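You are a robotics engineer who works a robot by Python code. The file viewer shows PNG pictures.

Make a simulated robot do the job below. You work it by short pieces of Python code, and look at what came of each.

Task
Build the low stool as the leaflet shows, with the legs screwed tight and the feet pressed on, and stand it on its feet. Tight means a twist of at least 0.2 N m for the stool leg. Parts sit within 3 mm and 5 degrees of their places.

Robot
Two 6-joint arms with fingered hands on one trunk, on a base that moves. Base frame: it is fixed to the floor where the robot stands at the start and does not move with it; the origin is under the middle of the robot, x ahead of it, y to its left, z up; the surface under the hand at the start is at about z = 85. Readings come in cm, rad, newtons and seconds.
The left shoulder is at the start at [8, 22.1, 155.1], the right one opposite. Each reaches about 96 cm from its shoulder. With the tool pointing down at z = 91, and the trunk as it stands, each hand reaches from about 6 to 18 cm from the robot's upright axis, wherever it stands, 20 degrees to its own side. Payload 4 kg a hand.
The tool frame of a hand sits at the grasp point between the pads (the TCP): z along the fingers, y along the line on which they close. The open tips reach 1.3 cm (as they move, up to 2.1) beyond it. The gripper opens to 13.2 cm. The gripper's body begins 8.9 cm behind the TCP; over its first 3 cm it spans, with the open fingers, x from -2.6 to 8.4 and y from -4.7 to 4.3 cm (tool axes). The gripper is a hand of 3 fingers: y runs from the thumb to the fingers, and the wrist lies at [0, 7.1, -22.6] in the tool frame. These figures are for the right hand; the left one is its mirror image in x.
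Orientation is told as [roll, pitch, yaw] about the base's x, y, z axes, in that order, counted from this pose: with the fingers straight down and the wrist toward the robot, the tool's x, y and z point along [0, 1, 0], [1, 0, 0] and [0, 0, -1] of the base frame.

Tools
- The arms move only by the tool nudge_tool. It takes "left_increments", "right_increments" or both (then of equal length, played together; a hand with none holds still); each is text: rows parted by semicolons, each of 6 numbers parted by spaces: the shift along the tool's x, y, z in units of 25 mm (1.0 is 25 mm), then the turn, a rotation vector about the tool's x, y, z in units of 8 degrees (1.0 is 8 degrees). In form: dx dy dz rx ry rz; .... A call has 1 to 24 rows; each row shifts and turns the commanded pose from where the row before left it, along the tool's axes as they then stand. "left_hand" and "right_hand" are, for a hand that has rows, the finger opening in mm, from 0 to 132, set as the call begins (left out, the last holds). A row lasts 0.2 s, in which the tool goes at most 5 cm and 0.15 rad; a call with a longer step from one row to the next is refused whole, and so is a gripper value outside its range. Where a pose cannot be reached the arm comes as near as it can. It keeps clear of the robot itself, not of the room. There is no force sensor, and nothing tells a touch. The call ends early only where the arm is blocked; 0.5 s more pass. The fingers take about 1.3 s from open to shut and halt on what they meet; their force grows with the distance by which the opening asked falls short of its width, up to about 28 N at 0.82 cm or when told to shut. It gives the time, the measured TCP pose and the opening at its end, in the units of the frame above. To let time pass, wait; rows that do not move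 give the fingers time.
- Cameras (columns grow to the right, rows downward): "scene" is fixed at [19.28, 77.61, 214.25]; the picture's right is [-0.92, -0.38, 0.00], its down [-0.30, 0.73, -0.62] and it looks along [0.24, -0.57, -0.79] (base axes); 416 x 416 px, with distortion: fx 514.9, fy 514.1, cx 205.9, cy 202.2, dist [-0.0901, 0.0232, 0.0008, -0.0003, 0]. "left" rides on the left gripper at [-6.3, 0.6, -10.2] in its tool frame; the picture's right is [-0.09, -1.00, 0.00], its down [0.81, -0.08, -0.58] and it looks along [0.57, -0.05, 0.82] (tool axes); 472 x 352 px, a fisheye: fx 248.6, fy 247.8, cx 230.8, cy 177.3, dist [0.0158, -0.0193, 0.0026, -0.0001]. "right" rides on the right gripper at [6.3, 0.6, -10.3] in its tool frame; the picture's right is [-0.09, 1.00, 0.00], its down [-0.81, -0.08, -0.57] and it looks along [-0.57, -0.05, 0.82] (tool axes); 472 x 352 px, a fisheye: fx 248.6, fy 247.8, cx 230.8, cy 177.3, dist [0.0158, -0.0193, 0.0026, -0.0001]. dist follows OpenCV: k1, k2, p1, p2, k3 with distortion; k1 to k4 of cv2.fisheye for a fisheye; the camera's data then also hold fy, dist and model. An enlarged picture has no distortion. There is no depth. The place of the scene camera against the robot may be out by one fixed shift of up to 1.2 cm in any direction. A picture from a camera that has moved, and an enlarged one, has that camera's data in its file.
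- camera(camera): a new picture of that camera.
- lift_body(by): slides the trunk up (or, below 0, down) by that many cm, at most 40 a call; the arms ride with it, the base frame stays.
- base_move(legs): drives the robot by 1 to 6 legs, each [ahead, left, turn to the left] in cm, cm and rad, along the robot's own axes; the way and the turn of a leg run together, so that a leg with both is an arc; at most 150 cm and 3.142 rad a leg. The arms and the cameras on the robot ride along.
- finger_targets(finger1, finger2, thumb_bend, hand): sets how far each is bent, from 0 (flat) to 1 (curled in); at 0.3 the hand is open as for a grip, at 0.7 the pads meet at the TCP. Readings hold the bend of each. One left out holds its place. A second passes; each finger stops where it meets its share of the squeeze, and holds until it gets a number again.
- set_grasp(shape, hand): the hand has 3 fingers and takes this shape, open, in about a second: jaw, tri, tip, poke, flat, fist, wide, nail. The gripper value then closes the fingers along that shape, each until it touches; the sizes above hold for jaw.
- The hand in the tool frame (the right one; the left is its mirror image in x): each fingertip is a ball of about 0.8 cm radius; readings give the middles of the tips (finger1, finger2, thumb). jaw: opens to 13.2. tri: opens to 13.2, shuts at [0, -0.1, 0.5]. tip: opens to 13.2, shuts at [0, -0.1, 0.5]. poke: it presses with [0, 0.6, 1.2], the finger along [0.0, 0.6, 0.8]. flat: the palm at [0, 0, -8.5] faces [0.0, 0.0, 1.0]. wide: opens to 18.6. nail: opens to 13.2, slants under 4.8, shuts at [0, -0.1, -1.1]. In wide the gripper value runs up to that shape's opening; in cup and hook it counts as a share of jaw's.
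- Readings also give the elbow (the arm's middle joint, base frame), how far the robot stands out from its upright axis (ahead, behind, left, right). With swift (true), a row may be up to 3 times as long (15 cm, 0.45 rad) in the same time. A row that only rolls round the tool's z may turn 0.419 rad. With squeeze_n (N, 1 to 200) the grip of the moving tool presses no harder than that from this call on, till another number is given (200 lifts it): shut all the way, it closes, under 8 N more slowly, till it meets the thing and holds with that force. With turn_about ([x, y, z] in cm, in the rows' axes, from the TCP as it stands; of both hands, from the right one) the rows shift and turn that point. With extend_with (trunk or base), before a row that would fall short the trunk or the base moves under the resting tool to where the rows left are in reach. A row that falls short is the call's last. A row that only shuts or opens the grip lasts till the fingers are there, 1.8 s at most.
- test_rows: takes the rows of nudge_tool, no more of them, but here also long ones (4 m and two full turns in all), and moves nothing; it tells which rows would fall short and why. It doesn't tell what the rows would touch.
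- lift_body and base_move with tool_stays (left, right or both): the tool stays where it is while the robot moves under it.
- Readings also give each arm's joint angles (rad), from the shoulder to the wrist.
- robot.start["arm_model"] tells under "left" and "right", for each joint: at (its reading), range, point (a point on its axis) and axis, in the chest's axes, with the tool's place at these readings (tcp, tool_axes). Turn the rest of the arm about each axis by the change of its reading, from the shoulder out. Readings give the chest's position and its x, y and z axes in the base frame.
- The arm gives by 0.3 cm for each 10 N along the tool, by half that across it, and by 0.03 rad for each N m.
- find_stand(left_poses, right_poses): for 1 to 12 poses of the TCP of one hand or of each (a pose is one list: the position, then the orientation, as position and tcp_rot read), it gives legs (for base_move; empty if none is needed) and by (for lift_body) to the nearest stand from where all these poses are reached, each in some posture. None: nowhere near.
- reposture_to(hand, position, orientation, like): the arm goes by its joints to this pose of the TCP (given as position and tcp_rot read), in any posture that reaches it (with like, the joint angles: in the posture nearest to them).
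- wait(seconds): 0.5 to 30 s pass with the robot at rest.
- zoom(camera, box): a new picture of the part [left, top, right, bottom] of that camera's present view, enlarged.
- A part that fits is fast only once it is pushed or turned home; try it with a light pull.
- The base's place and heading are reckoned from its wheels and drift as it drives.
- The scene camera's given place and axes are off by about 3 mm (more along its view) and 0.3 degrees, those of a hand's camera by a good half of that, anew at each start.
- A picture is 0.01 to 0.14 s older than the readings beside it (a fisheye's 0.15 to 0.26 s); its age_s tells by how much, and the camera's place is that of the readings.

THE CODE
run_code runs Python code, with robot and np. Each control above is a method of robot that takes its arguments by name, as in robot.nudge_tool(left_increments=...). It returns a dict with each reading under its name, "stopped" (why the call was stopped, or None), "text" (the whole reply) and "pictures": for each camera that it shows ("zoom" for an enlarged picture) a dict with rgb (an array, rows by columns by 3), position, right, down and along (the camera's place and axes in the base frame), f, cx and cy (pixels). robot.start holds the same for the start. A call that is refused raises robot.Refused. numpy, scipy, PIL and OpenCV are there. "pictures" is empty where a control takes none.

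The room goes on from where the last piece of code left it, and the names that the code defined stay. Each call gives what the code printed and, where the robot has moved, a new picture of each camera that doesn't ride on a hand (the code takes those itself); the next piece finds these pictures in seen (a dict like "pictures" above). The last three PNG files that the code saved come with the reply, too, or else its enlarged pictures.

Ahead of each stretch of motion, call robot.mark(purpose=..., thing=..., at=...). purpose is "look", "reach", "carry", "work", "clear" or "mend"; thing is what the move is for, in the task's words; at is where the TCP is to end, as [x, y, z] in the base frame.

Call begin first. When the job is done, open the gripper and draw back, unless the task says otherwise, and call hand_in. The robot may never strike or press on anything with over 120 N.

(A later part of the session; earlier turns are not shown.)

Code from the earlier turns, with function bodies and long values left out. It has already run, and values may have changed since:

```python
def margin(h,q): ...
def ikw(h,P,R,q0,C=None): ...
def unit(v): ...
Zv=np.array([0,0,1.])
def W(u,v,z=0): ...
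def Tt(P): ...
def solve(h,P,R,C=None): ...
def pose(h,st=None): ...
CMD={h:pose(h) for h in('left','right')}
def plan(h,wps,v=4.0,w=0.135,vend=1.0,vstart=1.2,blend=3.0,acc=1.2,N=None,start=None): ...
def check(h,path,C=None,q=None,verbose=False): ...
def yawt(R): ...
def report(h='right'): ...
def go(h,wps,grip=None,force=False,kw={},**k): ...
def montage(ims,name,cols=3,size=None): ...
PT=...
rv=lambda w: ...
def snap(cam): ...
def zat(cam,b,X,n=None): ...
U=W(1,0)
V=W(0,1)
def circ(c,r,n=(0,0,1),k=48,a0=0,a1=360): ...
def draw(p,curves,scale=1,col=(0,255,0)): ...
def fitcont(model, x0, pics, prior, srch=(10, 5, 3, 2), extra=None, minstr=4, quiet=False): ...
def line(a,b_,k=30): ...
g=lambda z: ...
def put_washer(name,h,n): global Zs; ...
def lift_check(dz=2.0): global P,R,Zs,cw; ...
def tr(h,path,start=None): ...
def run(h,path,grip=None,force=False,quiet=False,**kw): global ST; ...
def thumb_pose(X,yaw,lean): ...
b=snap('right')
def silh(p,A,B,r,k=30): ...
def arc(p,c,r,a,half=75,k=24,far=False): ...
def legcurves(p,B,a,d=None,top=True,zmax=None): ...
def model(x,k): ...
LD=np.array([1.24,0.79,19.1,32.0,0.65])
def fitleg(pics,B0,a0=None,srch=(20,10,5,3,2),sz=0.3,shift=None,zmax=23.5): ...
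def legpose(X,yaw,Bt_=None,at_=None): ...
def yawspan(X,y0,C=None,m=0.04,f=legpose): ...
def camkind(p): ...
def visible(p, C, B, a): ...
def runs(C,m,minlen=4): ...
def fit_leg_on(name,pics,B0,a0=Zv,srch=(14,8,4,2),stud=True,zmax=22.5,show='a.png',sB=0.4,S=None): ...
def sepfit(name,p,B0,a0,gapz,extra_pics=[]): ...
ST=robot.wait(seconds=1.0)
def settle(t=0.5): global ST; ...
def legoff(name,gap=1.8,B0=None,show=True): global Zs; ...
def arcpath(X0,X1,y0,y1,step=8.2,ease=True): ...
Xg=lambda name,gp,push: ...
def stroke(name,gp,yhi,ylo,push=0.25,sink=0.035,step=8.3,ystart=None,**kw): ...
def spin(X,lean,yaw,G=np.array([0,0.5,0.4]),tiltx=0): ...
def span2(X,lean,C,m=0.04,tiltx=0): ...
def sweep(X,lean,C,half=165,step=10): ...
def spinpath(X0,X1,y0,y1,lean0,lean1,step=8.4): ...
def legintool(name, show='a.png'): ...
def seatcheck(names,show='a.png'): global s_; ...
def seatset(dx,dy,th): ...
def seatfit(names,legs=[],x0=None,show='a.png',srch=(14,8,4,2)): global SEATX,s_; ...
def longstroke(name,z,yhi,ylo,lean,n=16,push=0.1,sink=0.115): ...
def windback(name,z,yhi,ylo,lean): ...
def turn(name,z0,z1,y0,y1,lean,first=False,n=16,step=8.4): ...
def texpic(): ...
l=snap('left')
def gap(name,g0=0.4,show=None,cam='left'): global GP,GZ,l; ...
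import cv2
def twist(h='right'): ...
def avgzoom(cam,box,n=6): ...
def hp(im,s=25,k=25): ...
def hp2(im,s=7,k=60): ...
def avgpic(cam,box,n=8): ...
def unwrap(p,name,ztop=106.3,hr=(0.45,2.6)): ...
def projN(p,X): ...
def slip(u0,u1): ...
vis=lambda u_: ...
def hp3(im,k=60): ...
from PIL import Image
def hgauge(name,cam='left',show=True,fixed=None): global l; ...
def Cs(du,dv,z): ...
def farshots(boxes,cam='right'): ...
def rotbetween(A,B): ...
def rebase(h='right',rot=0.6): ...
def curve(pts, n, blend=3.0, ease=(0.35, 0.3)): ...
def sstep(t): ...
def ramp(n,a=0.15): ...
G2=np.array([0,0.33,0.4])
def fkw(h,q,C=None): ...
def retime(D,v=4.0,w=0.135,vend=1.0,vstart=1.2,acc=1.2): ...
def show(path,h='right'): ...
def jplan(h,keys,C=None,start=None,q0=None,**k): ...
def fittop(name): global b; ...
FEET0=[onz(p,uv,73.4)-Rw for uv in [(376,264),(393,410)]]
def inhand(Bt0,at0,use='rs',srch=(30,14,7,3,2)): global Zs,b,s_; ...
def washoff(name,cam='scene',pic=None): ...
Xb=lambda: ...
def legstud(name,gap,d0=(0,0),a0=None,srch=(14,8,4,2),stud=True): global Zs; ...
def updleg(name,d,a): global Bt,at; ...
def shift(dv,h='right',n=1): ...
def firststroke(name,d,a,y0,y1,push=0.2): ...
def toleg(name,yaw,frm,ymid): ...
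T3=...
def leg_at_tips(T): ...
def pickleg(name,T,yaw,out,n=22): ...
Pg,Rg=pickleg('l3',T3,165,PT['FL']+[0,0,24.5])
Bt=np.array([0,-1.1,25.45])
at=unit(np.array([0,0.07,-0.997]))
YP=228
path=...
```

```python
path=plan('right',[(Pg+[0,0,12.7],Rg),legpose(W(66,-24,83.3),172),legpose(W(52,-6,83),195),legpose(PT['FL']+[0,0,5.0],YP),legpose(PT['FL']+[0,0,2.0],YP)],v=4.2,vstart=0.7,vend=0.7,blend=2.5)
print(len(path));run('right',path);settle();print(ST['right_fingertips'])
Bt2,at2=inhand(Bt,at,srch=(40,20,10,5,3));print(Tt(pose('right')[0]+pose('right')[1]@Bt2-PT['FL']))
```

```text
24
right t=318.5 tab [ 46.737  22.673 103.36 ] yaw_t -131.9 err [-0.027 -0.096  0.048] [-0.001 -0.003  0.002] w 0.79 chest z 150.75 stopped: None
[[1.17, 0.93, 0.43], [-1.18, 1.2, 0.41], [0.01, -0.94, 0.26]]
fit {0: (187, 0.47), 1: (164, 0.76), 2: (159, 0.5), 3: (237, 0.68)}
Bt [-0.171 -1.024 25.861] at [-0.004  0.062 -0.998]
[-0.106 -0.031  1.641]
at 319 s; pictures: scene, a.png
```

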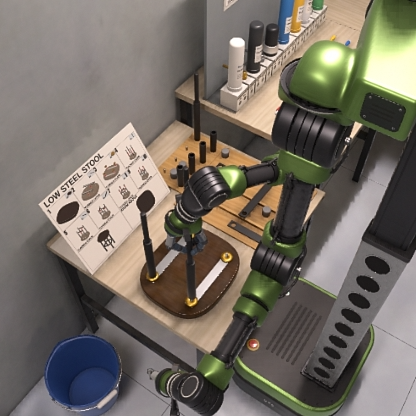

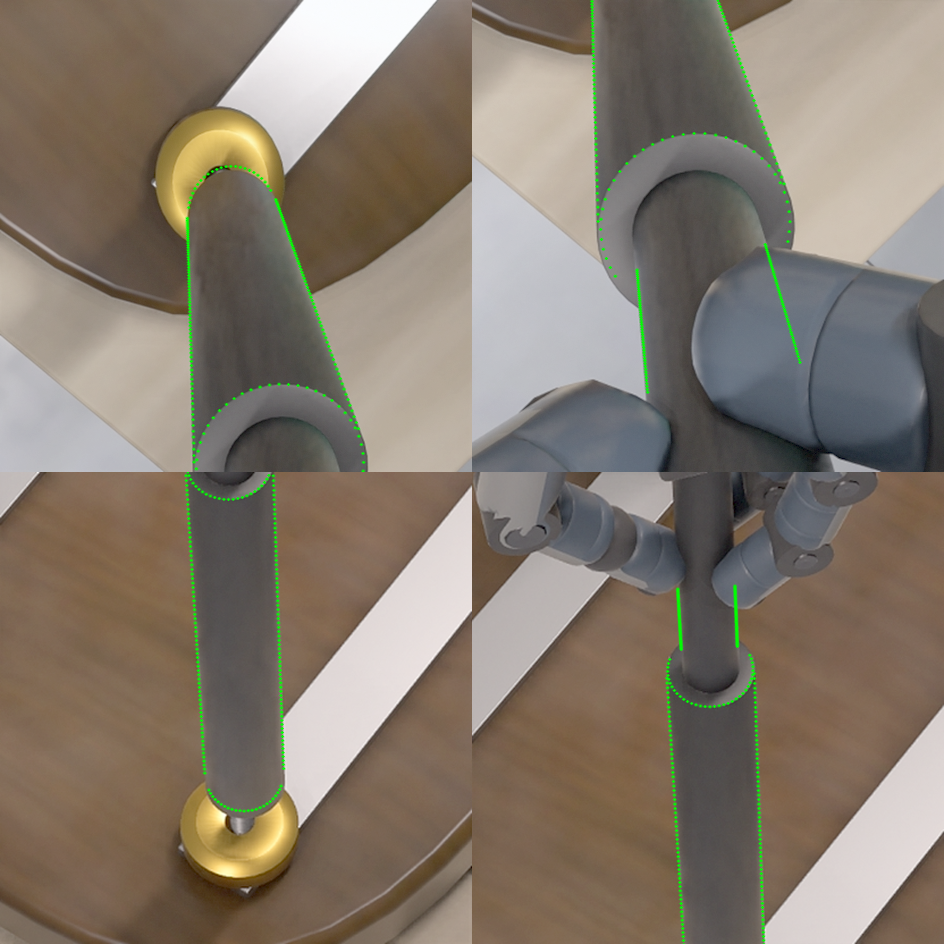

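```python
d,a=legstud('FL',3.1,(-0.1,0),pose('right')[1]@at2,srch=(20,12,6,3,2))
```

```text
fit {0: (192, 0.29), 1: (45, 0.47), 2: (54, 0.27), 3: (97, 0.61), 4: (254, 0.38)}
shifts [array([ 0.2 , -0.18,  0.  ]), array([-0.02,  0.38,  0.35]), array([0.02, 0.01, 0.  ])] 
leg-stud [-0.314  0.17   1.808] gap 3.33 axis [0.002 0.005 1.   ]
at 319 s; pictures: a.png
```

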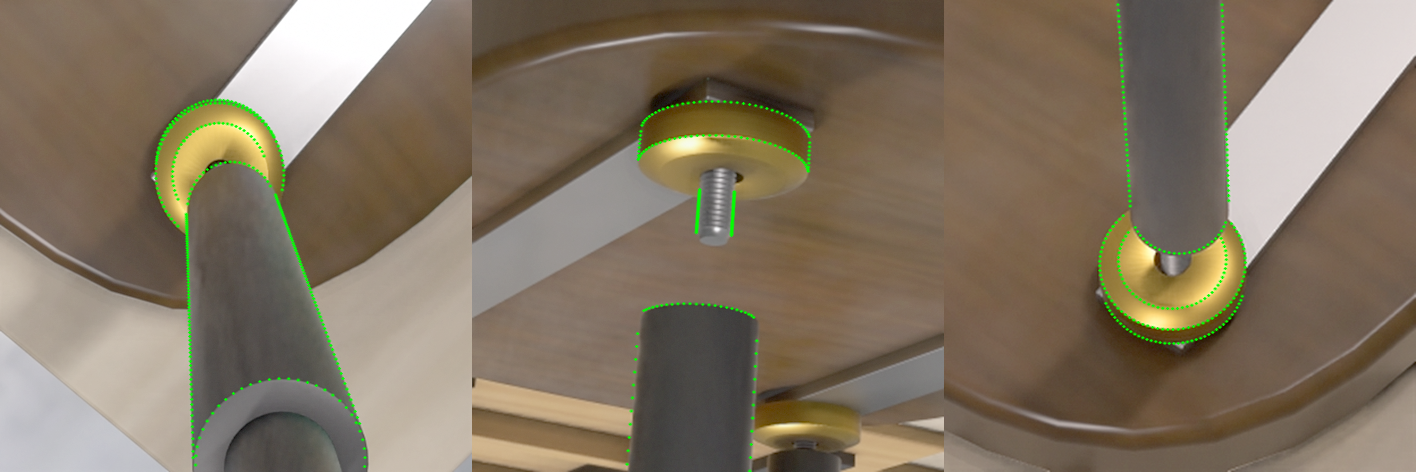

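```python
P,R=CMD['right'];run('right',[(P-d*[.6,.6,0]-Zv*0.6,R),(P-d*[1,1,0]-Zv*1.2,R),(P-d*[1,1,0]-Zv*(d[2]-0.3),R)]);settle()
d,a=legstud('FL',1.82,a0=a,stud=False)
```

```text
right t=320.1 tab [ 46.835  22.55  101.8  ] yaw_t -131.9 err [-0.243 -0.048 -0.004] [ 0.    -0.004  0.002] w 0.75 chest z 150.75 stopped: None
fit {0: (197, 0.25), 1: (42, 0.78), 2: (55, 0.28), 3: (106, 0.47), 4: (250, 0.49)}
shifts [array([ 0.06, -0.05,  0.  ]), array([0.08, 0.21, 0.25]), array([0.03, 0.01, 0.  ])] 
leg-stud [-0.431 -0.196  0.386] gap 1.91 axis [0.017 0.008 1.   ]
at 321 s; pictures: scene, a.png
```

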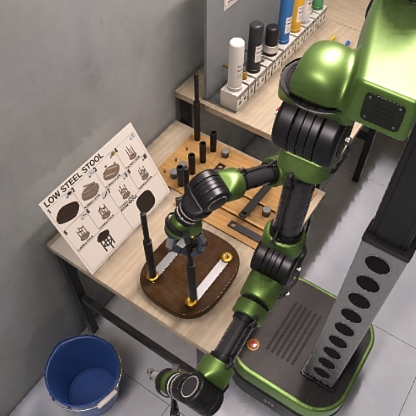

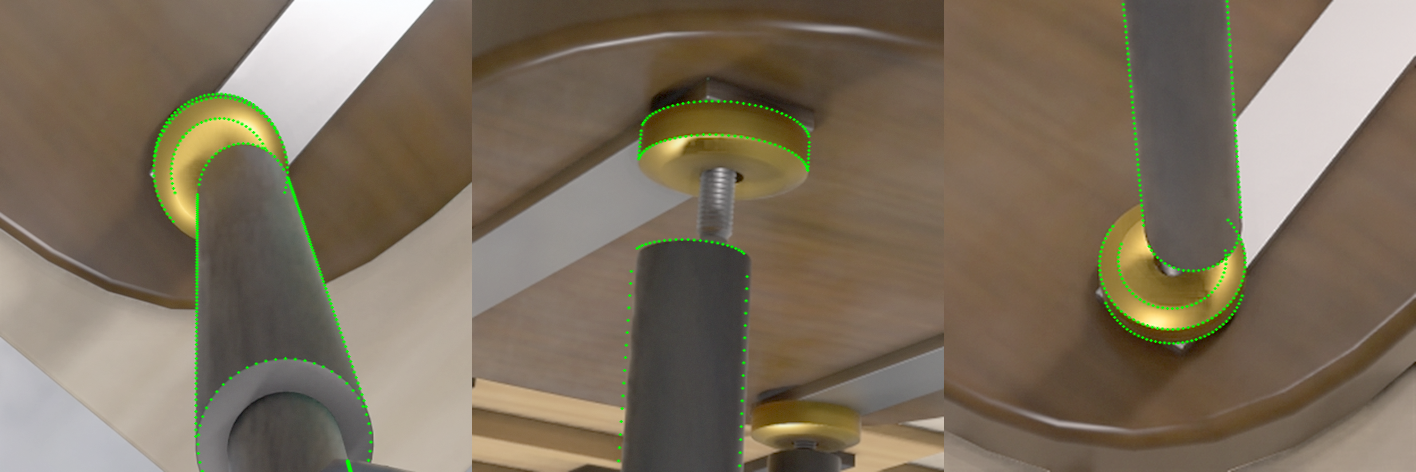

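```python
d0=d.copy();d,a=legstud('FL',1.9,Tt(d)[:2],a0=a,stud=False)
shift(-d*[1,1,0]-Zv*0.1,n=3);settle(0.8)
d,a=legstud('FL',1.8,a0=a,stud=False);print(ST['right_fingertips'])
```

```text
fit {0: (198, 0.25), 1: (41, 0.74), 2: (55, 0.29), 3: (105, 0.51), 4: (250, 0.5)}
shifts [array([ 0.06, -0.05,  0.  ]), array([0.08, 0.21, 0.26]), array([0.03, 0.01, 0.  ])] 
leg-stud [-0.431 -0.197  0.384] gap 1.90 axis [0.016 0.008 1.   ]
right t=321.5 tab [ 47.406  22.651 101.71 ] yaw_t -131.9 err [-0.103 -0.144  0.006] [ 0.002 -0.003  0.002] w 0.75 chest z 150.75 stopped: None
fit {0: (206, 0.17), 1: (56, 0.43), 2: (54, 0.2), 3: (93, 0.82), 4: (250, 0.54)}
shifts [array([ 0.11, -0.17,  0.  ]), array([0.07, 0.23, 0.27]), array([0.02, 0.01, 0.  ])] 
leg-stud [0.096 0.085 0.34 ] gap 1.86 axis [0.017 0.008 1.   ]
[[1.17, 0.93, 0.43], [-1.18, 1.2, 0.41], [0.01, -0.94, 0.26]]
at 322 s; pictures: scene, a.png
```

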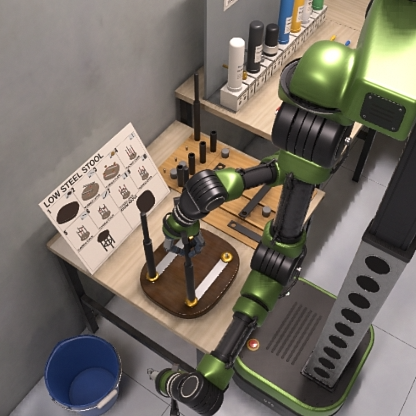

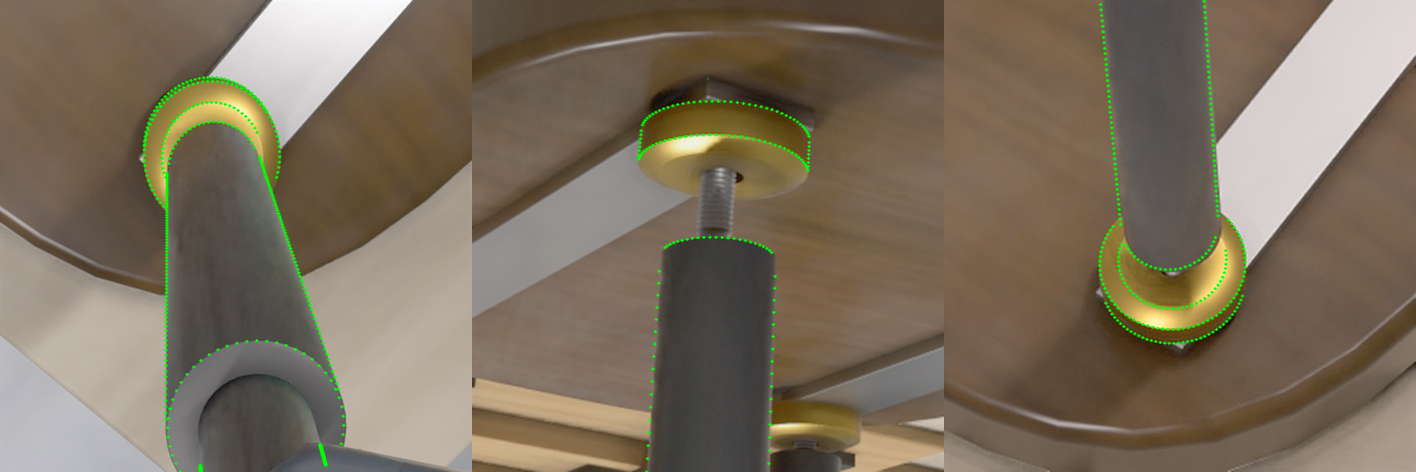

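```python
P,R=CMD['right'];dl=-d*[1,1,0]
run('right',[(P+dl-Zv*0.05,R),(P+dl-Zv*0.25,R),(P+dl-Zv*0.5,R),(P+dl-Zv*0.75,R)]);settle()
d,a=legstud('FL',1.2,a0=a,stud=False,srch=(24,12,5,2))
```

```text
right t=323.3 tab [ 47.339  22.729 101.23 ] yaw_t -131.8 err [-0.074  0.019  0.276] [ 0.004 -0.002  0.003] w 0.8 chest z 150.76 stopped: None
fit {0: (215, 0.21), 1: (62, 0.31), 2: (53, 0.2), 3: (112, 0.31), 4: (245, 0.55)}
shifts [array([ 0.08, -0.06,  0.  ]), array([0.09, 0.2 , 0.23]), array([0.02, 0.01, 0.  ])] 
leg-stud [-0.028 -0.069 -0.429] gap 1.09 axis [0.019 0.014 1.   ]
at 324 s; pictures: scene, a.png
```

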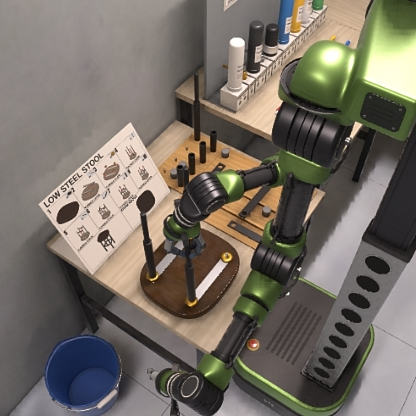

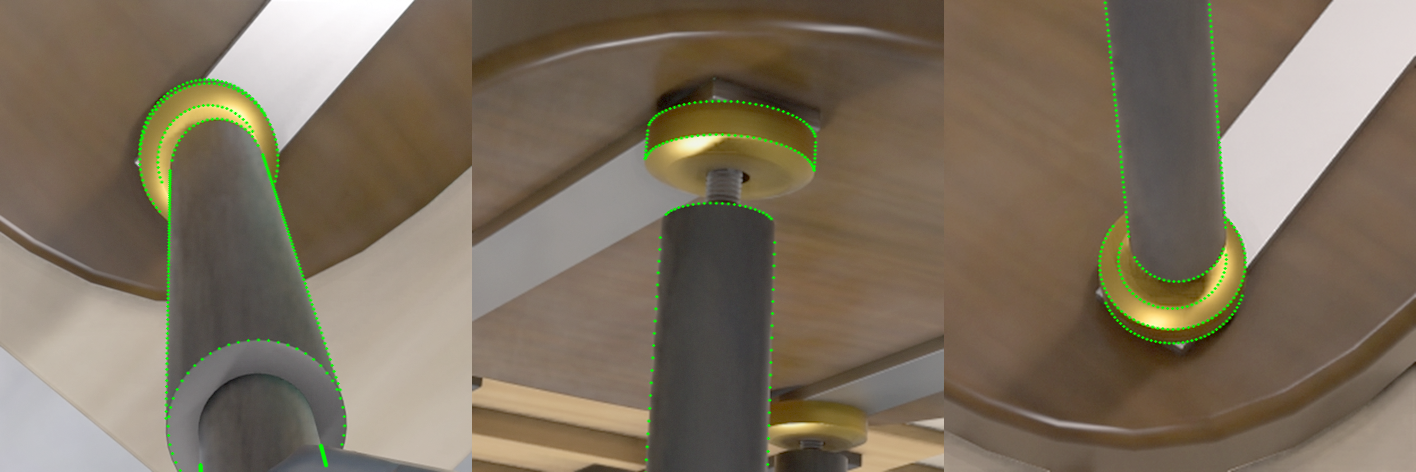

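```python
pa,pb=firststroke('FL',d,a,YP,138,push=0.25)
print(check('right',pa+pb))
robot.mark(purpose='work',thing='stool leg 3',at=list(pb[-1][0]))
run('right',pa+pb);settle();report();print(ST['right_fingertips'])
gap('FL',0.47);seatfit(['FR'],['BL','BR'],show=None)
s_=snap('scene');montage([GZ,zat('scene',s_,PT['l4'],90)['rgb'],zat('left',l,PT['l4']-[0,0,5],90)['rgb']],'a.png',size=472)
for yw in(105,112,120,128):
    print(yw,[solve('right',*spin(np.r_[PT['l4'][:2],z],0,yw,G2))[1].round(2) for z in(95.75,105,108.5)])
```

```text
(0.093, 0.15, array([-1.25 ,  0.612,  0.   ,  1.091, -0.607, -1.914, -1.31 ]))
right t=327.5 tab [ 46.658  21.797 100.47 ] yaw_t 137.9 err [0.004 0.12  0.399] [ 0.001 -0.011 -0.003] w 0.83 chest z 150.88 stopped: None
right t=328.0 tab [ 46.67   21.789 100.47 ] yaw_t 137.9 err [0.016 0.112 0.399] [ 0.001 -0.006 -0.001] w 0.83 chest z 150.88 stopped: None
[[1.22, 0.88, 0.25], [-1.18, 1.2, 0.41], [0.01, -0.94, 0.26]]
FL gap 0.477 lateral -0.09 tilt 0.003 washer lat 0.26 z 0.19
-0.40:454 -0.36:422 -0.32:395 -0.28:356 -0.24:320 -0.20:285 -0.16:237 -0.12:180 -0.08:141 -0.04:102 -0.00:82 0.04:89 0.08:89 0.12:87 0.16:80 0.20:74 0.24:76 0.28:80 0.32:76 0.36:65 0.40:70 0.44:62 0.48:56 0.52:59 0.56:60 0.60:61
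fit {0: (50, 0.23), 1: (60, 0.5), 2: (11, 0.42)}
seat [-0.177  0.059  0.   ] 0.39
105 [np.float64(0.63), np.float64(0.42), np.float64(0.35)]
112 [np.float64(0.69), np.float64(0.48), np.float64(0.41)]
120 [np.float64(0.76), np.float64(0.55), np.float64(0.47)]
128 [np.float64(0.83), np.float64(0.61), np.float64(0.53)]
at 328 s; pictures: scene, a.png
```

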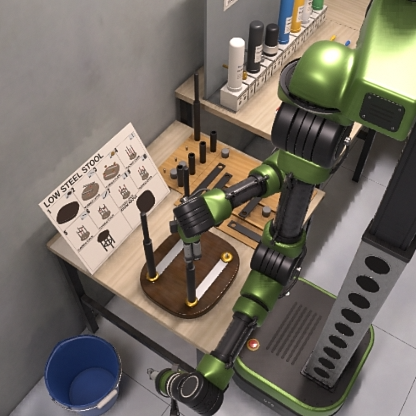

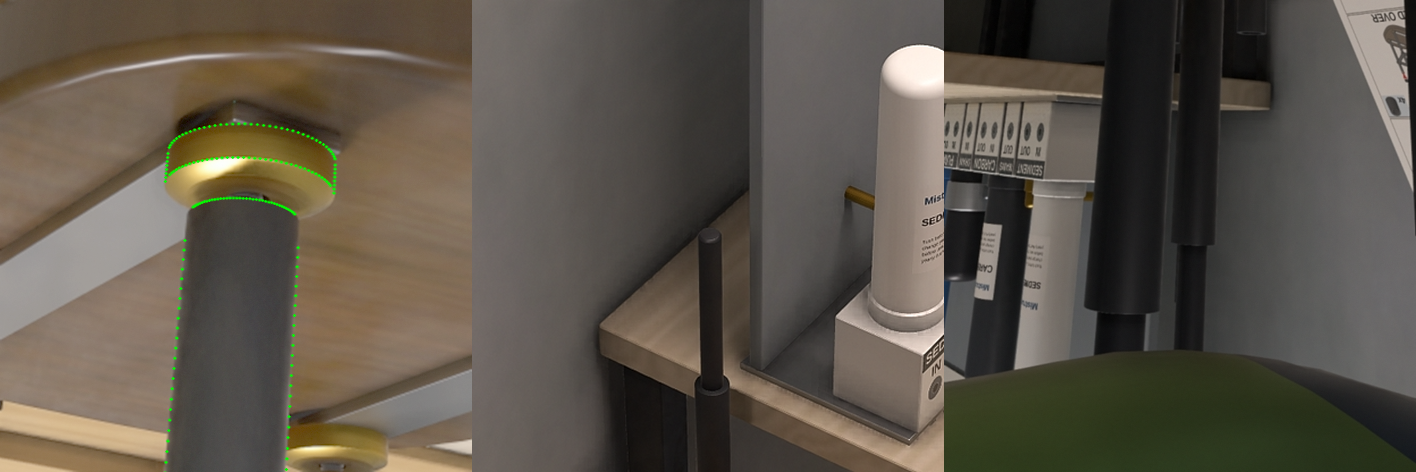

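```python
def toleg(name,yaw,frm,ymid,zt=111.3):
    P,R=CMD['right'];Xh=PT[name]+[0,0,2.1]
    robot.mark(purpose='reach',thing='stool leg '+name[1],at=list(PT[name]-[0,0,6.5]))
    S=PT[frm];G_=R.T@(np.r_[S[:2],P[2]]-P);R1=rv([0,0,np.radians((ymid-yawt(R)+180)%360-180)])@R
    wp=[(np.r_[S[:2],zt]-R1@G_,R1),spin(W(62,0,zt-0.4),0,(ymid+yaw)/2+8,G2),spin(Xh+W(-2,3,4.5),0,yaw,G2),spin(Xh,0,yaw,G2)]
    path=[CMD['right']]*2+plan('right',wp,v=4.6,vstart=0.8,blend=2.5);print(len(path),check('right',path));return path
path=toleg('l4',112,'FL',168)
for P,R in path: print(Tt(P).round(1),round(yawt(R)),end=' | ')
if check('right',path)[0]>0.04 and len(path)<=25:
    if len(path)==25: path=path[1:]
    run('right',path,grip=36);settle();report()
    seatfit(['FR'],['BL','BR','FL'],show='b.png')
    T4,a4=fittop('l4');print(Tt(T4),Tt(a4))
    Image.fromarray(cv2.resize(b['rgb'],None,fx=2,fy=2)).save('c.png')
```

```text
24 (0.068, 0.17, array([ 0.008,  0.629,  0.   ,  1.19 , -0.633, -1.52 , -2.032]))
[ 46.7  21.7 100.1] 138 | [ 46.7  21.7 100.1] 138 | [ 46.7  21.7 101. ] 140 | [ 46.7  21.7 102.6] 145 | [ 46.8  21.7 105. ] 151 | [ 46.8  21.8 107.8] 159 | [ 47.3  21.2 110.9] 166 | [ 49.9  17.6 111.3] 164 | [ 52.5  13.8 111.3] 161 | [ 55.1  10.  111.3] 157 | [ 57.8   6.3 111.3] 154 | [ 60.4   2.5 111.3] 150 | [ 62.9  -1.3 111.2] 147 | [ 65.3  -5.1 111.1] 143 | [ 67.7  -9.  110.9] 139 | [ 70.1 -12.9 110.7] 135 | [ 72.5 -16.8 110.5] 131 | [ 74.9 -20.7 110.3] 127 | [ 77.3 -24.6 110.1] 123 | [ 79.7 -28.5 109.9] 119 | [ 82.1 -32.4 109.7] 115 | [ 84.  -35.5 108.5] 112 | [ 85.1 -37.  106.4] 112 | [ 85.6 -37.9 105.1] 112 | right t=334.3 tab [ 85.536 -37.935 104.99 ] yaw_t 112.3 err [-0.068 -0.059 -0.136] [ 0.002 -0.005  0.005] w 3.56 chest z 150.76 stopped: None
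right t=334.8 tab [ 85.534 -37.925 104.99 ] yaw_t 112.3 err [-0.07  -0.05  -0.136] [ 0.002 -0.005  0.005] w 3.56 chest z 150.76 stopped: None
fit {0: (50, 0.46), 1: (60, 0.28), 2: (60, 0.27), 3: (60, 0.53)}
seat [-0.246  0.135  0.   ] 0.88
fit {0: (107, 0.24), 1: (156, 0.25), 2: (60, 0.25)}
[ 0.273 -0.157  0.191  0.001 -0.   ]
[ 85.753 -37.726 102.816] [ 0.001 -0.     1.   ]
at 335 s; pictures: scene, b.png, a.png, c.png
```

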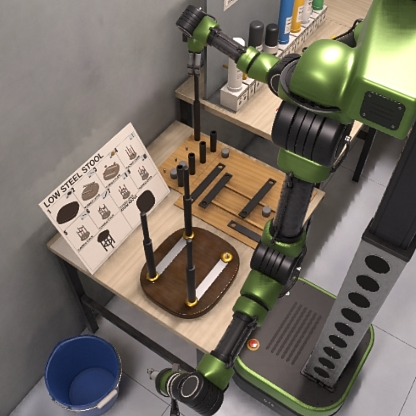

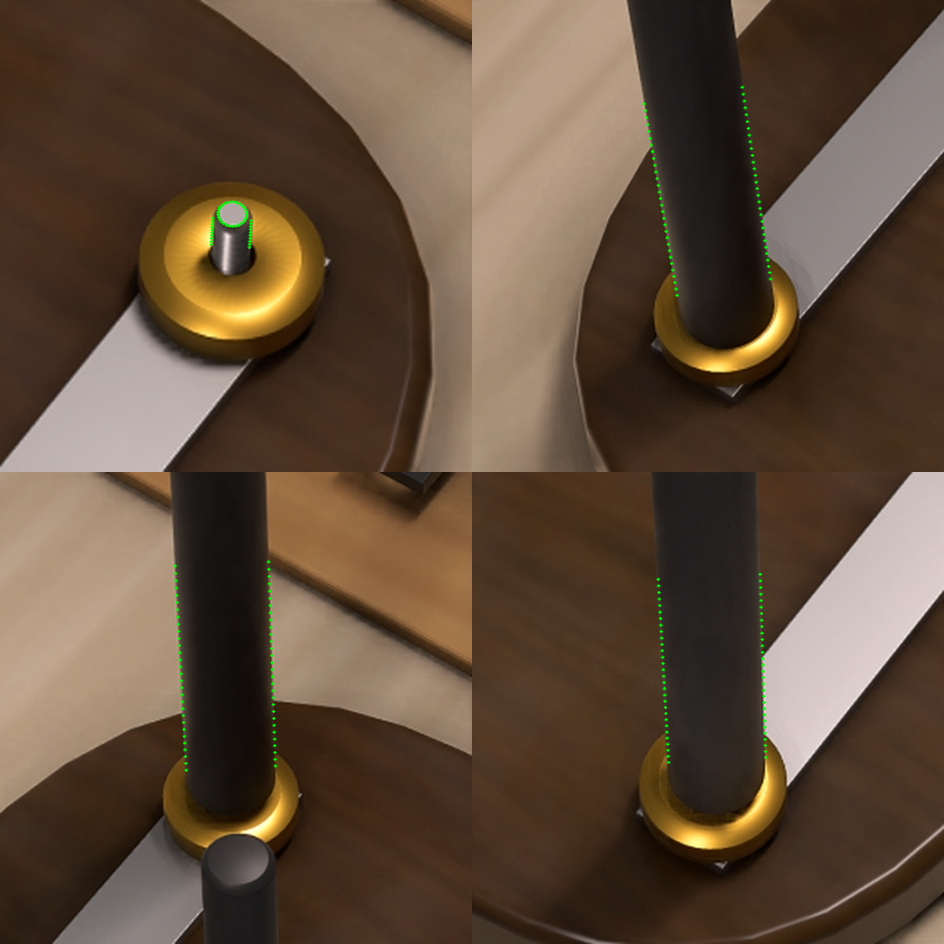

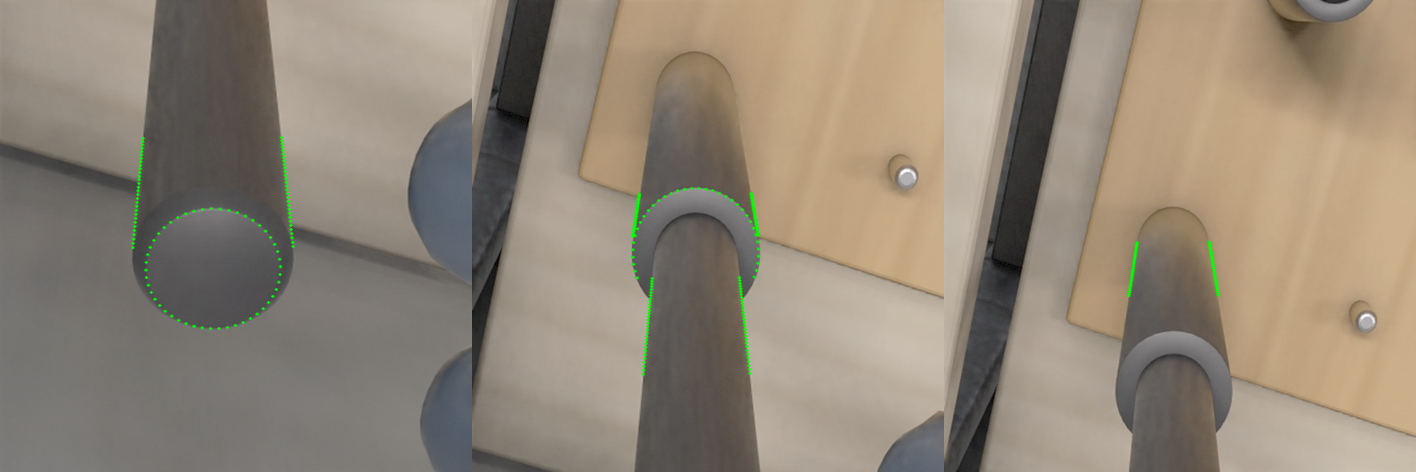

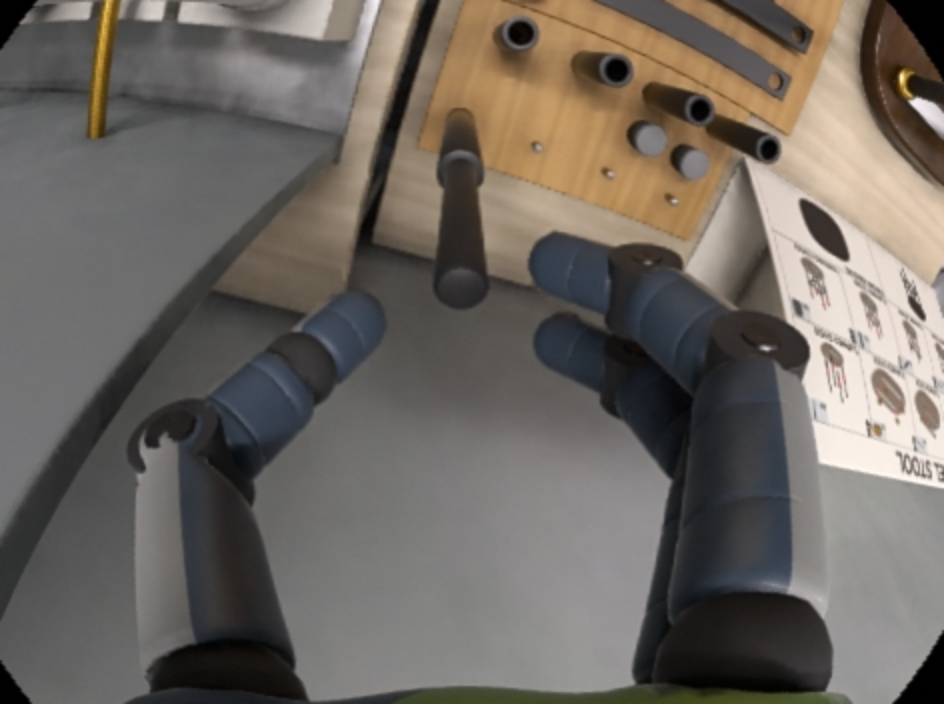

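```python
KEEP={'e':pose('right')[0]-CMD['right'][0],'b':b}
for nm in('s1','s2','s3','s4'): KEEP[nm]=zat('right',b,PT[nm])
KEEP['f34']=zat('right',b,(FEET0[0]+FEET0[1])/2)
Pg,Rg=pickleg('l4',T4,112,PT['FR']+[0,0,24.5])
Bt=np.array([0,-1.0,25.6]);at=unit(np.array([0,0.064,-0.997]));YP=218
path=plan('right',[(Pg+W(0,0.5,12.7),Rg),legpose(W(68,-27,83.3),150),legpose(W(50,-8,81.5),200),legpose(PT['FR']+[0,0,4.5],YP),legpose(PT['FR']+[0,0,1.5],YP)],v=4.0,vstart=0.7,vend=0.7,blend=2.5)
print(len(path),check('right',path),tr('right',path))
for P,R in path: print(Tt(P+R@Bt).round(1),end='|')
```

```text
right t=336.2 tab [ 86.095 -37.918  96.21 ] yaw_t 112.3 err [0.148 0.065 0.06 ] [ 0.002 -0.005  0.005] w 3.56 chest z 150.76 stopped: None
leg in tool [ 0.201  0.335 -0.001]
right t=336.9 tab [ 85.896 -37.991  96.28 ] yaw_t 112.3 err [0.135 0.067 0.13 ] [ 0.002 -0.005  0.005] w 1.71 chest z 150.76 stopped: None
[[1.21, 1.8, 0.52], [-1.19, 1.81, 0.48], [0.0, -1.74, 0.45]]
21 (0.177, 0.19, array([-1.039,  0.005,  0.   ,  2.051, -0.217, -1.458, -2.812])) (True, 'every row is in reach')
[ 86.1 -38.9  71.8]|[ 86.1 -38.8  74.2]|[ 86.1 -38.7  77.7]|[ 86.  -38.5  81.6]|[ 83.3 -36.6  83.3]|[ 79.8 -34.3  83.3]|[ 76.2 -32.1  83.3]|[ 72.7 -29.8  83.3]|[ 69.1 -27.6  83.3]|[ 66.1 -25.   83.1]|[ 63.4 -22.2  82.8]|[ 60.8 -19.4  82.6]|[ 58.1 -16.6  82.3]|[ 55.5 -13.9  82.1]|[ 52.9 -11.1  81.8]|[50.4 -8.2 81.5]|[48.8 -4.7 81.2]|[47.5 -1.1 80.8]|[46.4  2.2 80.4]|[46.   3.3 78.6]|[46.   3.3 77.3]|
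at 337 s; pictures: scene, b.png
```

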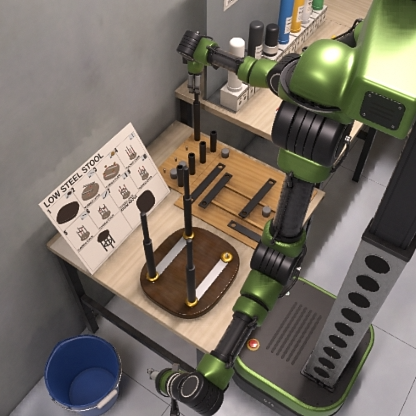

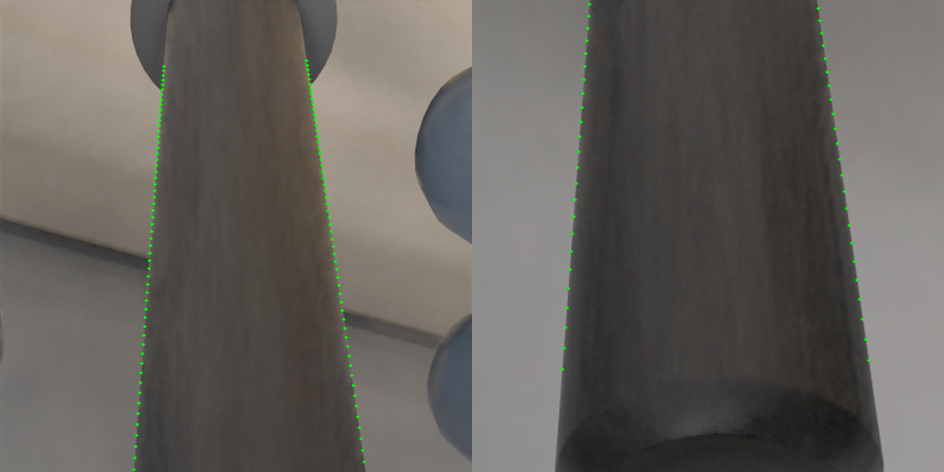

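```python
settle();print(ST['right_width'],ST['right_fingertips'])
if ST['right_width']<1.0:
    run('right',path);settle(1.2);print(ST['right_fingertips'])
    Bt2,at2=inhand(Bt,at,srch=(40,20,10,5,3));d=pose('right')[0]+pose('right')[1]@Bt2-PT['FR'];print(Tt(d))
    d,a=legstud('FR',d[2]+1.7,Tt(d)[:2],pose('right')[1]@at2,srch=(20,12,6,3,2))
```

```text
0.79 [[1.19, 1.29, 0.38], [-1.16, 1.06, 0.38], [0.06, -0.74, 0.21]]
right t=342.5 tab [ 46.383   3.705 102.97 ] yaw_t -141.7 err [-0.125  0.043  0.027] [-0.001 -0.001  0.005] w 0.78 chest z 150.84 stopped: None
[[1.19, 1.29, 0.38], [-1.18, 1.07, 0.38], [0.06, -0.74, 0.21]]
fit {0: (192, 0.19), 1: (182, 0.35), 2: (149, 0.43), 3: (226, 0.35)}
Bt [ 0.017 -1.09  25.452] at [-0.     0.069 -0.998]
[-0.05   0.12   1.669]
fit {0: (191, 0.25), 1: (52, 0.53), 2: (80, 0.26), 3: (90, 0.37), 4: (243, 0.26)}
shifts [array([ 0.03, -0.06,  0.  ]), array([0.09, 0.11, 0.24]), array([-0.02,  0.01,  0.  ])] 
leg-stud [-0.056  0.169  1.391] gap 2.91 axis [-0.008 -0.     1.   ]
at 344 s; pictures: scene, a.png
```

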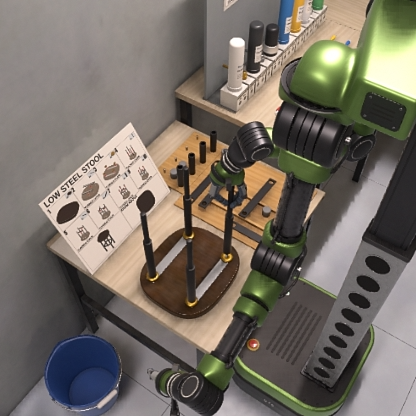

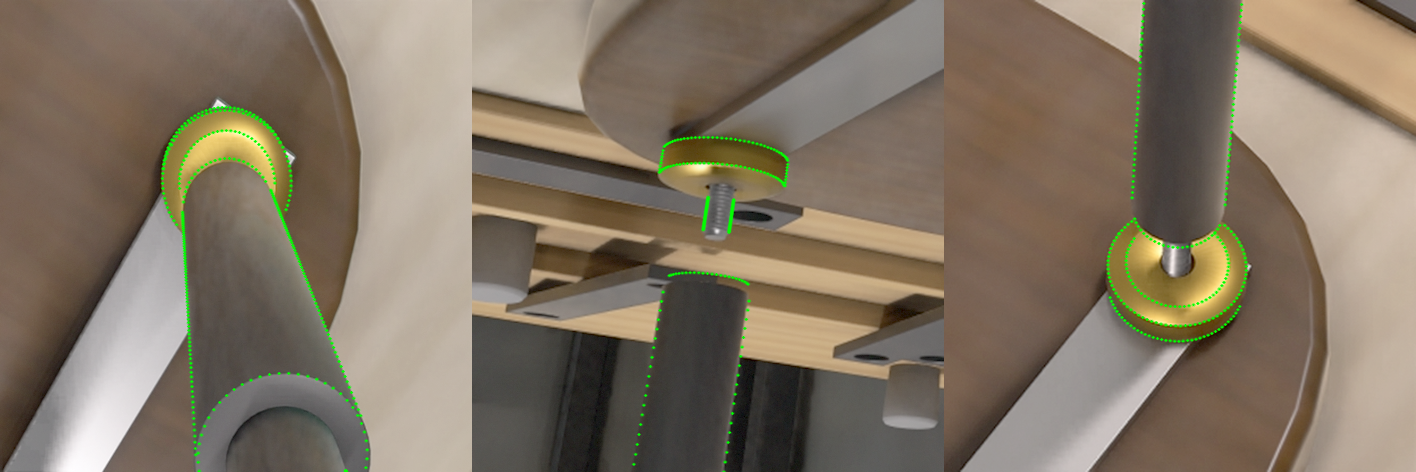

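```python
d,a=legstud('FR',3.17,(-0.05,0.1),a,srch=(5,3,2))
P,R=CMD['right'];run('right',[(P-d*[.6,.6,0]-Zv*0.5,R),(P-d*[1,1,0]-Zv*1.0,R),(P-d*[1,1,0]-Zv*(d[2]-0.3),R)]);settle(0.8)
d,a=legstud('FR',1.84,a0=a,stud=False,srch=(10,5,3,2))
```

```text
fit {0: (194, 0.28), 1: (52, 0.26), 2: (80, 0.25), 3: (93, 0.26), 4: (247, 0.4)}
shifts [array([ 0.04, -0.06,  0.  ]), array([0.09, 0.1 , 0.24]), array([-0.02,  0.01,  0.  ])] 
leg-stud [-0.079  0.196  1.646] gap 3.17 axis [-0.005 -0.004  1.   ]
right t=344.8 tab [ 46.506   3.322 101.53 ] yaw_t -141.7 err [-0.082 -0.144 -0.067] [0.001 0.001 0.005] w 0.68 chest z 150.84 stopped: None
fit {0: (254, 0.24), 1: (68, 0.24), 2: (85, 0.24), 3: (99, 0.26), 4: (240, 0.24)}
shifts [array([ 0.07, -0.13,  0.  ]), array([0.07, 0.16, 0.24]), array([-0.02,  0.01,  0.  ])] 
leg-stud [-0.298 -0.311  0.247] gap 1.77 axis [0.01  0.004 1.   ]
at 346 s; pictures: scene, a.png
```

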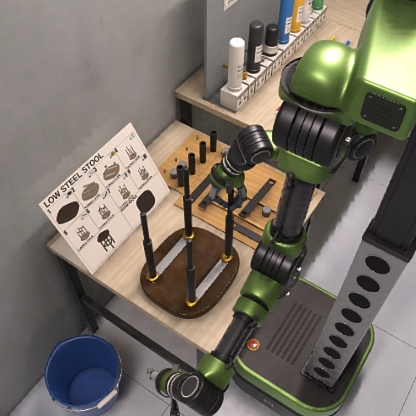

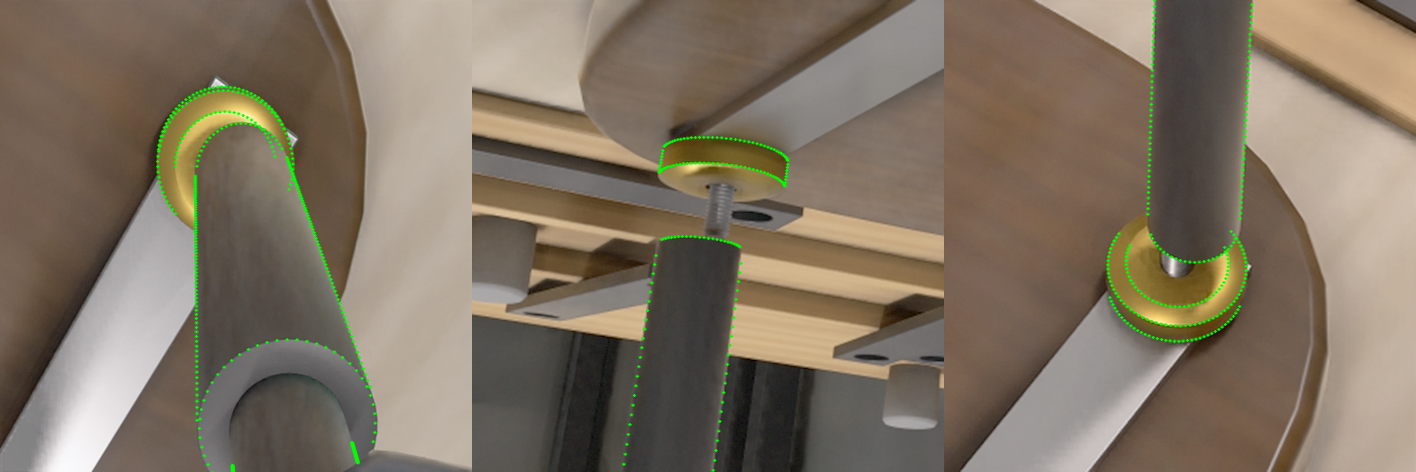

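```python
shift(-d*[.87,.87,0],n=3);settle(0.6)
d,a=legstud('FR',1.79,a0=a,stud=False,srch=(10,5,3,2))
```

```text
right t=346.4 tab [ 46.723   3.695 101.59 ] yaw_t -141.7 err [-0.124 -0.041 -0.007] [0.001 0.001 0.005] w 0.68 chest z 150.84 stopped: None
fit {0: (236, 0.27), 1: (68, 0.3), 2: (102, 0.39), 3: (101, 1.08), 4: (242, 0.52)}
shifts [array([-0.  , -0.07,  0.  ]), array([0.06, 0.17, 0.25]), array([-0.02,  0.  ,  0.  ])] 
leg-stud [ 0.016 -0.06   0.214] gap 1.73 axis [0.009 0.007 1.   ]
at 347 s; pictures: scene, a.png
```

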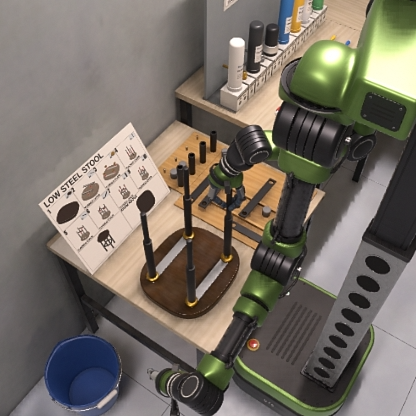

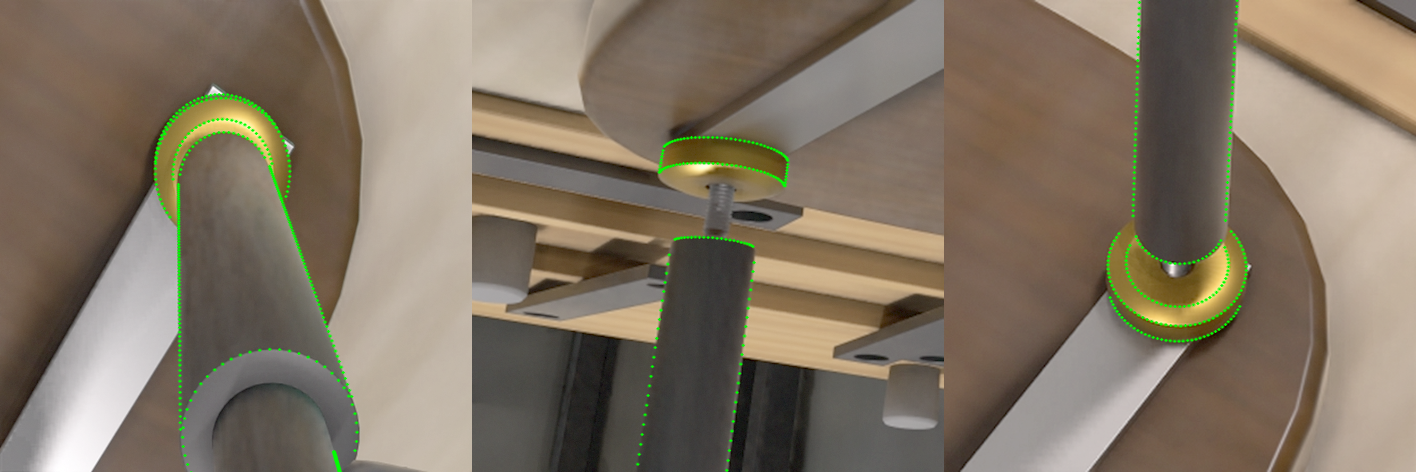

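```python
P,R=CMD['right'];dl=-d*[1,1,0]
run('right',[(P+dl-Zv*0.15,R),(P+dl-Zv*0.4,R),(P+dl-Zv*0.65,R)]);settle()
d,a=legstud('FR',1.15,a0=a,stud=False,srch=(20,10,5,2))
if d[2]<-0.3:
    pa,pb=firststroke('FR',d,a,YP,152,push=0.25);print(check('right',pa+pb))
    robot.mark(purpose='work',thing='stool leg 4',at=list(pb[-1][0]))
    run('right',pa+pb);settle();report();print(ST['right_fingertips'])
    gap('FR',0.47);montage([GZ],'b.png',size=472,cols=1)
```

```text
right t=348.1 tab [ 46.717   3.816 100.96 ] yaw_t -141.7 err [-0.113  0.02   0.013] [0.001 0.001 0.005] w 0.69 chest z 150.84 stopped: None
fit {0: (246, 0.24), 1: (72, 0.47), 2: (142, 0.18), 3: (106, 0.26), 4: (235, 0.23)}
shifts [array([0.1 , 0.02, 0.  ]), array([0.06, 0.19, 0.26]), array([-0.02,  0.  ,  0.  ])] 
leg-stud [-0.015 -0.089 -0.48 ] gap 1.04 axis [0.009 0.008 1.   ]
(0.117, 0.15, array([-1.113,  0.096,  0.   ,  1.856, -0.671, -1.89 , -1.781]))
right t=351.5 tab [ 46.656   2.904 100.18 ] yaw_t 152.1 err [ 0.088 -0.001  0.056] [ 0.005 -0.004  0.002] w 0.75 chest z 150.71 stopped: None
right t=352.0 tab [ 46.656   2.904 100.18 ] yaw_t 152.1 err [ 0.088 -0.001  0.056] [ 0.003 -0.003  0.002] w 0.74 chest z 150.71 stopped: None
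[[1.27, 1.18, 0.41], [-1.31, 0.85, 0.37], [0.0, -0.9, 0.3]]
FR gap 0.505 lateral 0.03 tilt 0.002 washer lat 0.07 z 0.22
-0.40:185 -0.36:339 -0.32:366 -0.28:299 -0.24:242 -0.20:202 -0.16:161 -0.12:128 -0.08:110 -0.04:101 -0.00:100 0.04:115 0.08:120 0.12:114 0.16:115 0.20:119 0.24:105 0.28:89 0.32:80 0.36:73 0.40:84 0.44:95 0.48:83 0.52:52 0.56:34 0.60:37
at 352 s; pictures: scene, a.png, b.png
```

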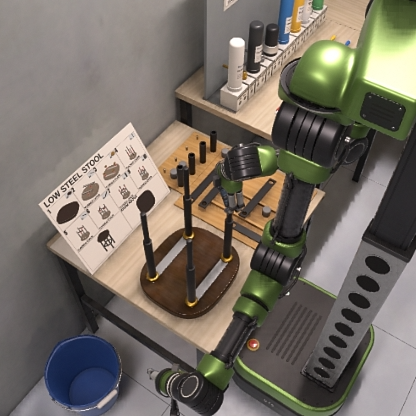

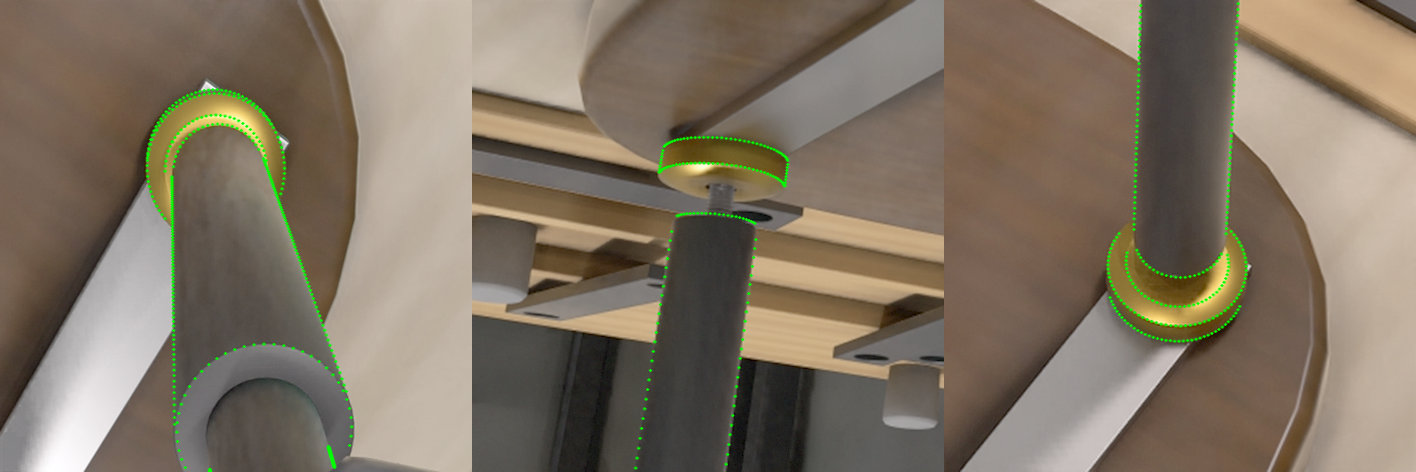

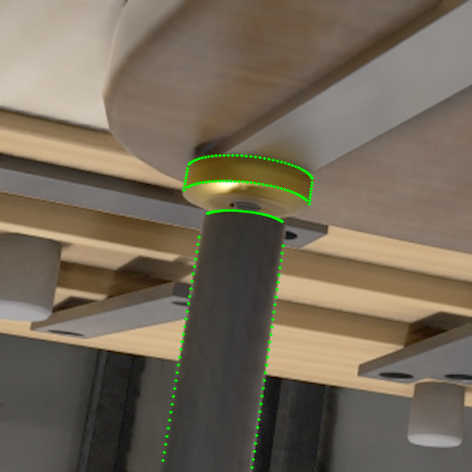

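```python
l=snap('left');b=snap('right');s_=snap('scene')
def boxc(u0,u1,v0,v1,z): return [line(W(u0,v0,z),W(u1,v0,z),20),line(W(u0,v1,z),W(u1,v1,z),20),line(W(u0,v0,z),W(u0,v1,z),20),line(W(u1,v0,z),W(u1,v1,z),20)]
cs=boxc(-38,-8,-33,15,0)
montage([draw(l,cs,2),draw(b,cs,2),draw(s_,cs,2)],'a.png',size=700,cols=2)
PL,RL=pose('left');print(Tt(PL),Tt(RL[:,2]),Tt(PL+RL@[0,7.1,-22.6]))
for du,z in((-14,158),(-28,158),(-28,150.7)):
    q,e=ikw('left',PL,RL,np.array(ST['left_joint angles']),Cs(du,0,z));print(du,z,q,e,margin('left',q))
    q,e=ikw('right',*CMD['right'],np.array(ST['right_joint angles']),Cs(du,0,z));print('  R',q,e,margin('right',q))
print({k:v for k,v in ST.items() if 'stand' in k or 'base' in k})
for du in(-26,-27,-28,-29):
  for lean in(-11,-13,-15): print(du,lean,sweep(np.r_[PT['FR'][:2],101.0],lean,Cs(du,0,158),step=10),sweep(np.r_[PT['FR'][:2],101.0],lean,Cs(du,0,157),step=10))
```

```text
[34.273 45.193 82.95 ] [ 0.215 -0.417 -0.883] [ 23.113  51.336 102.923]
-14 158 [ 1.237  0.213  0.     0.878  0.95  -1.033  2.08 ] 0.00017461115598357542 0.6300728553625137
  R [-0.853  0.278  0.     1.405 -0.612 -1.525 -1.825] 2.481591263136999e-05 0.48253070920727836
-28 158 [ 0.951  0.647  0.     0.121  1.289 -0.681  1.833] 0.004154414087488702 0.08594095303379656
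  R [-0.672  0.617  0.     0.872 -0.603 -1.262 -1.863] 5.641774712655935e-07 0.7448544686032075
-28 150.7 [ 0.951  0.307  0.     0.983  0.845 -0.947  2.464] 5.4444083337310464e-05 0.538324801003998
  R [-0.672  0.595  0.     1.122 -0.575 -1.452 -1.993] 8.7000566128255e-06 0.5546596359864646
{'stands out': [36.2, 29.0, 66.3, 31.4]}
-26 -11 (0.046, 0.74, 0.2, 35.0) (0.007, 0.78, 0.2, 35.0)
-26 -13 (0.046, 0.81, 0.19, 35.0) (0.01, 0.85, 0.19, 35.0)
-26 -15 (0.051, 0.88, 0.19, 35.0) (0.017, 0.92, 0.19, 35.0)
-27 -11 (0.084, 0.65, 0.2, 34.5) (0.042, 0.71, 0.2, 34.5)
-27 -13 (0.078, 0.74, 0.2, 34.5) (0.04, 0.79, 0.19, 34.5)
-27 -15 (0.079, 0.81, 0.19, 34.5) (0.044, 0.86, 0.19, 34.5)
-28 -11 (0.134, 0.55, 0.2, 34.0) (0.085, 0.62, 0.2, 34.0)
-28 -13 (0.116, 0.65, 0.2, 34.0) (0.075, 0.71, 0.2, 34.0)
-28 -15 (0.111, 0.74, 0.2, 34.0) (0.073, 0.79, 0.19, 34.0)
-29 -11 (0.176, 0.38, 0.2, 33.4) (0.142, 0.5, 0.2, 33.4)
-29 -13 (0.166, 0.55, 0.2, 33.4) (0.117, 0.62, 0.2, 33.4)
-29 -15 (0.15, 0.66, 0.2, 33.4) (0.108, 0.71, 0.19, 33.4)
at 352 s; pictures: a.png
```

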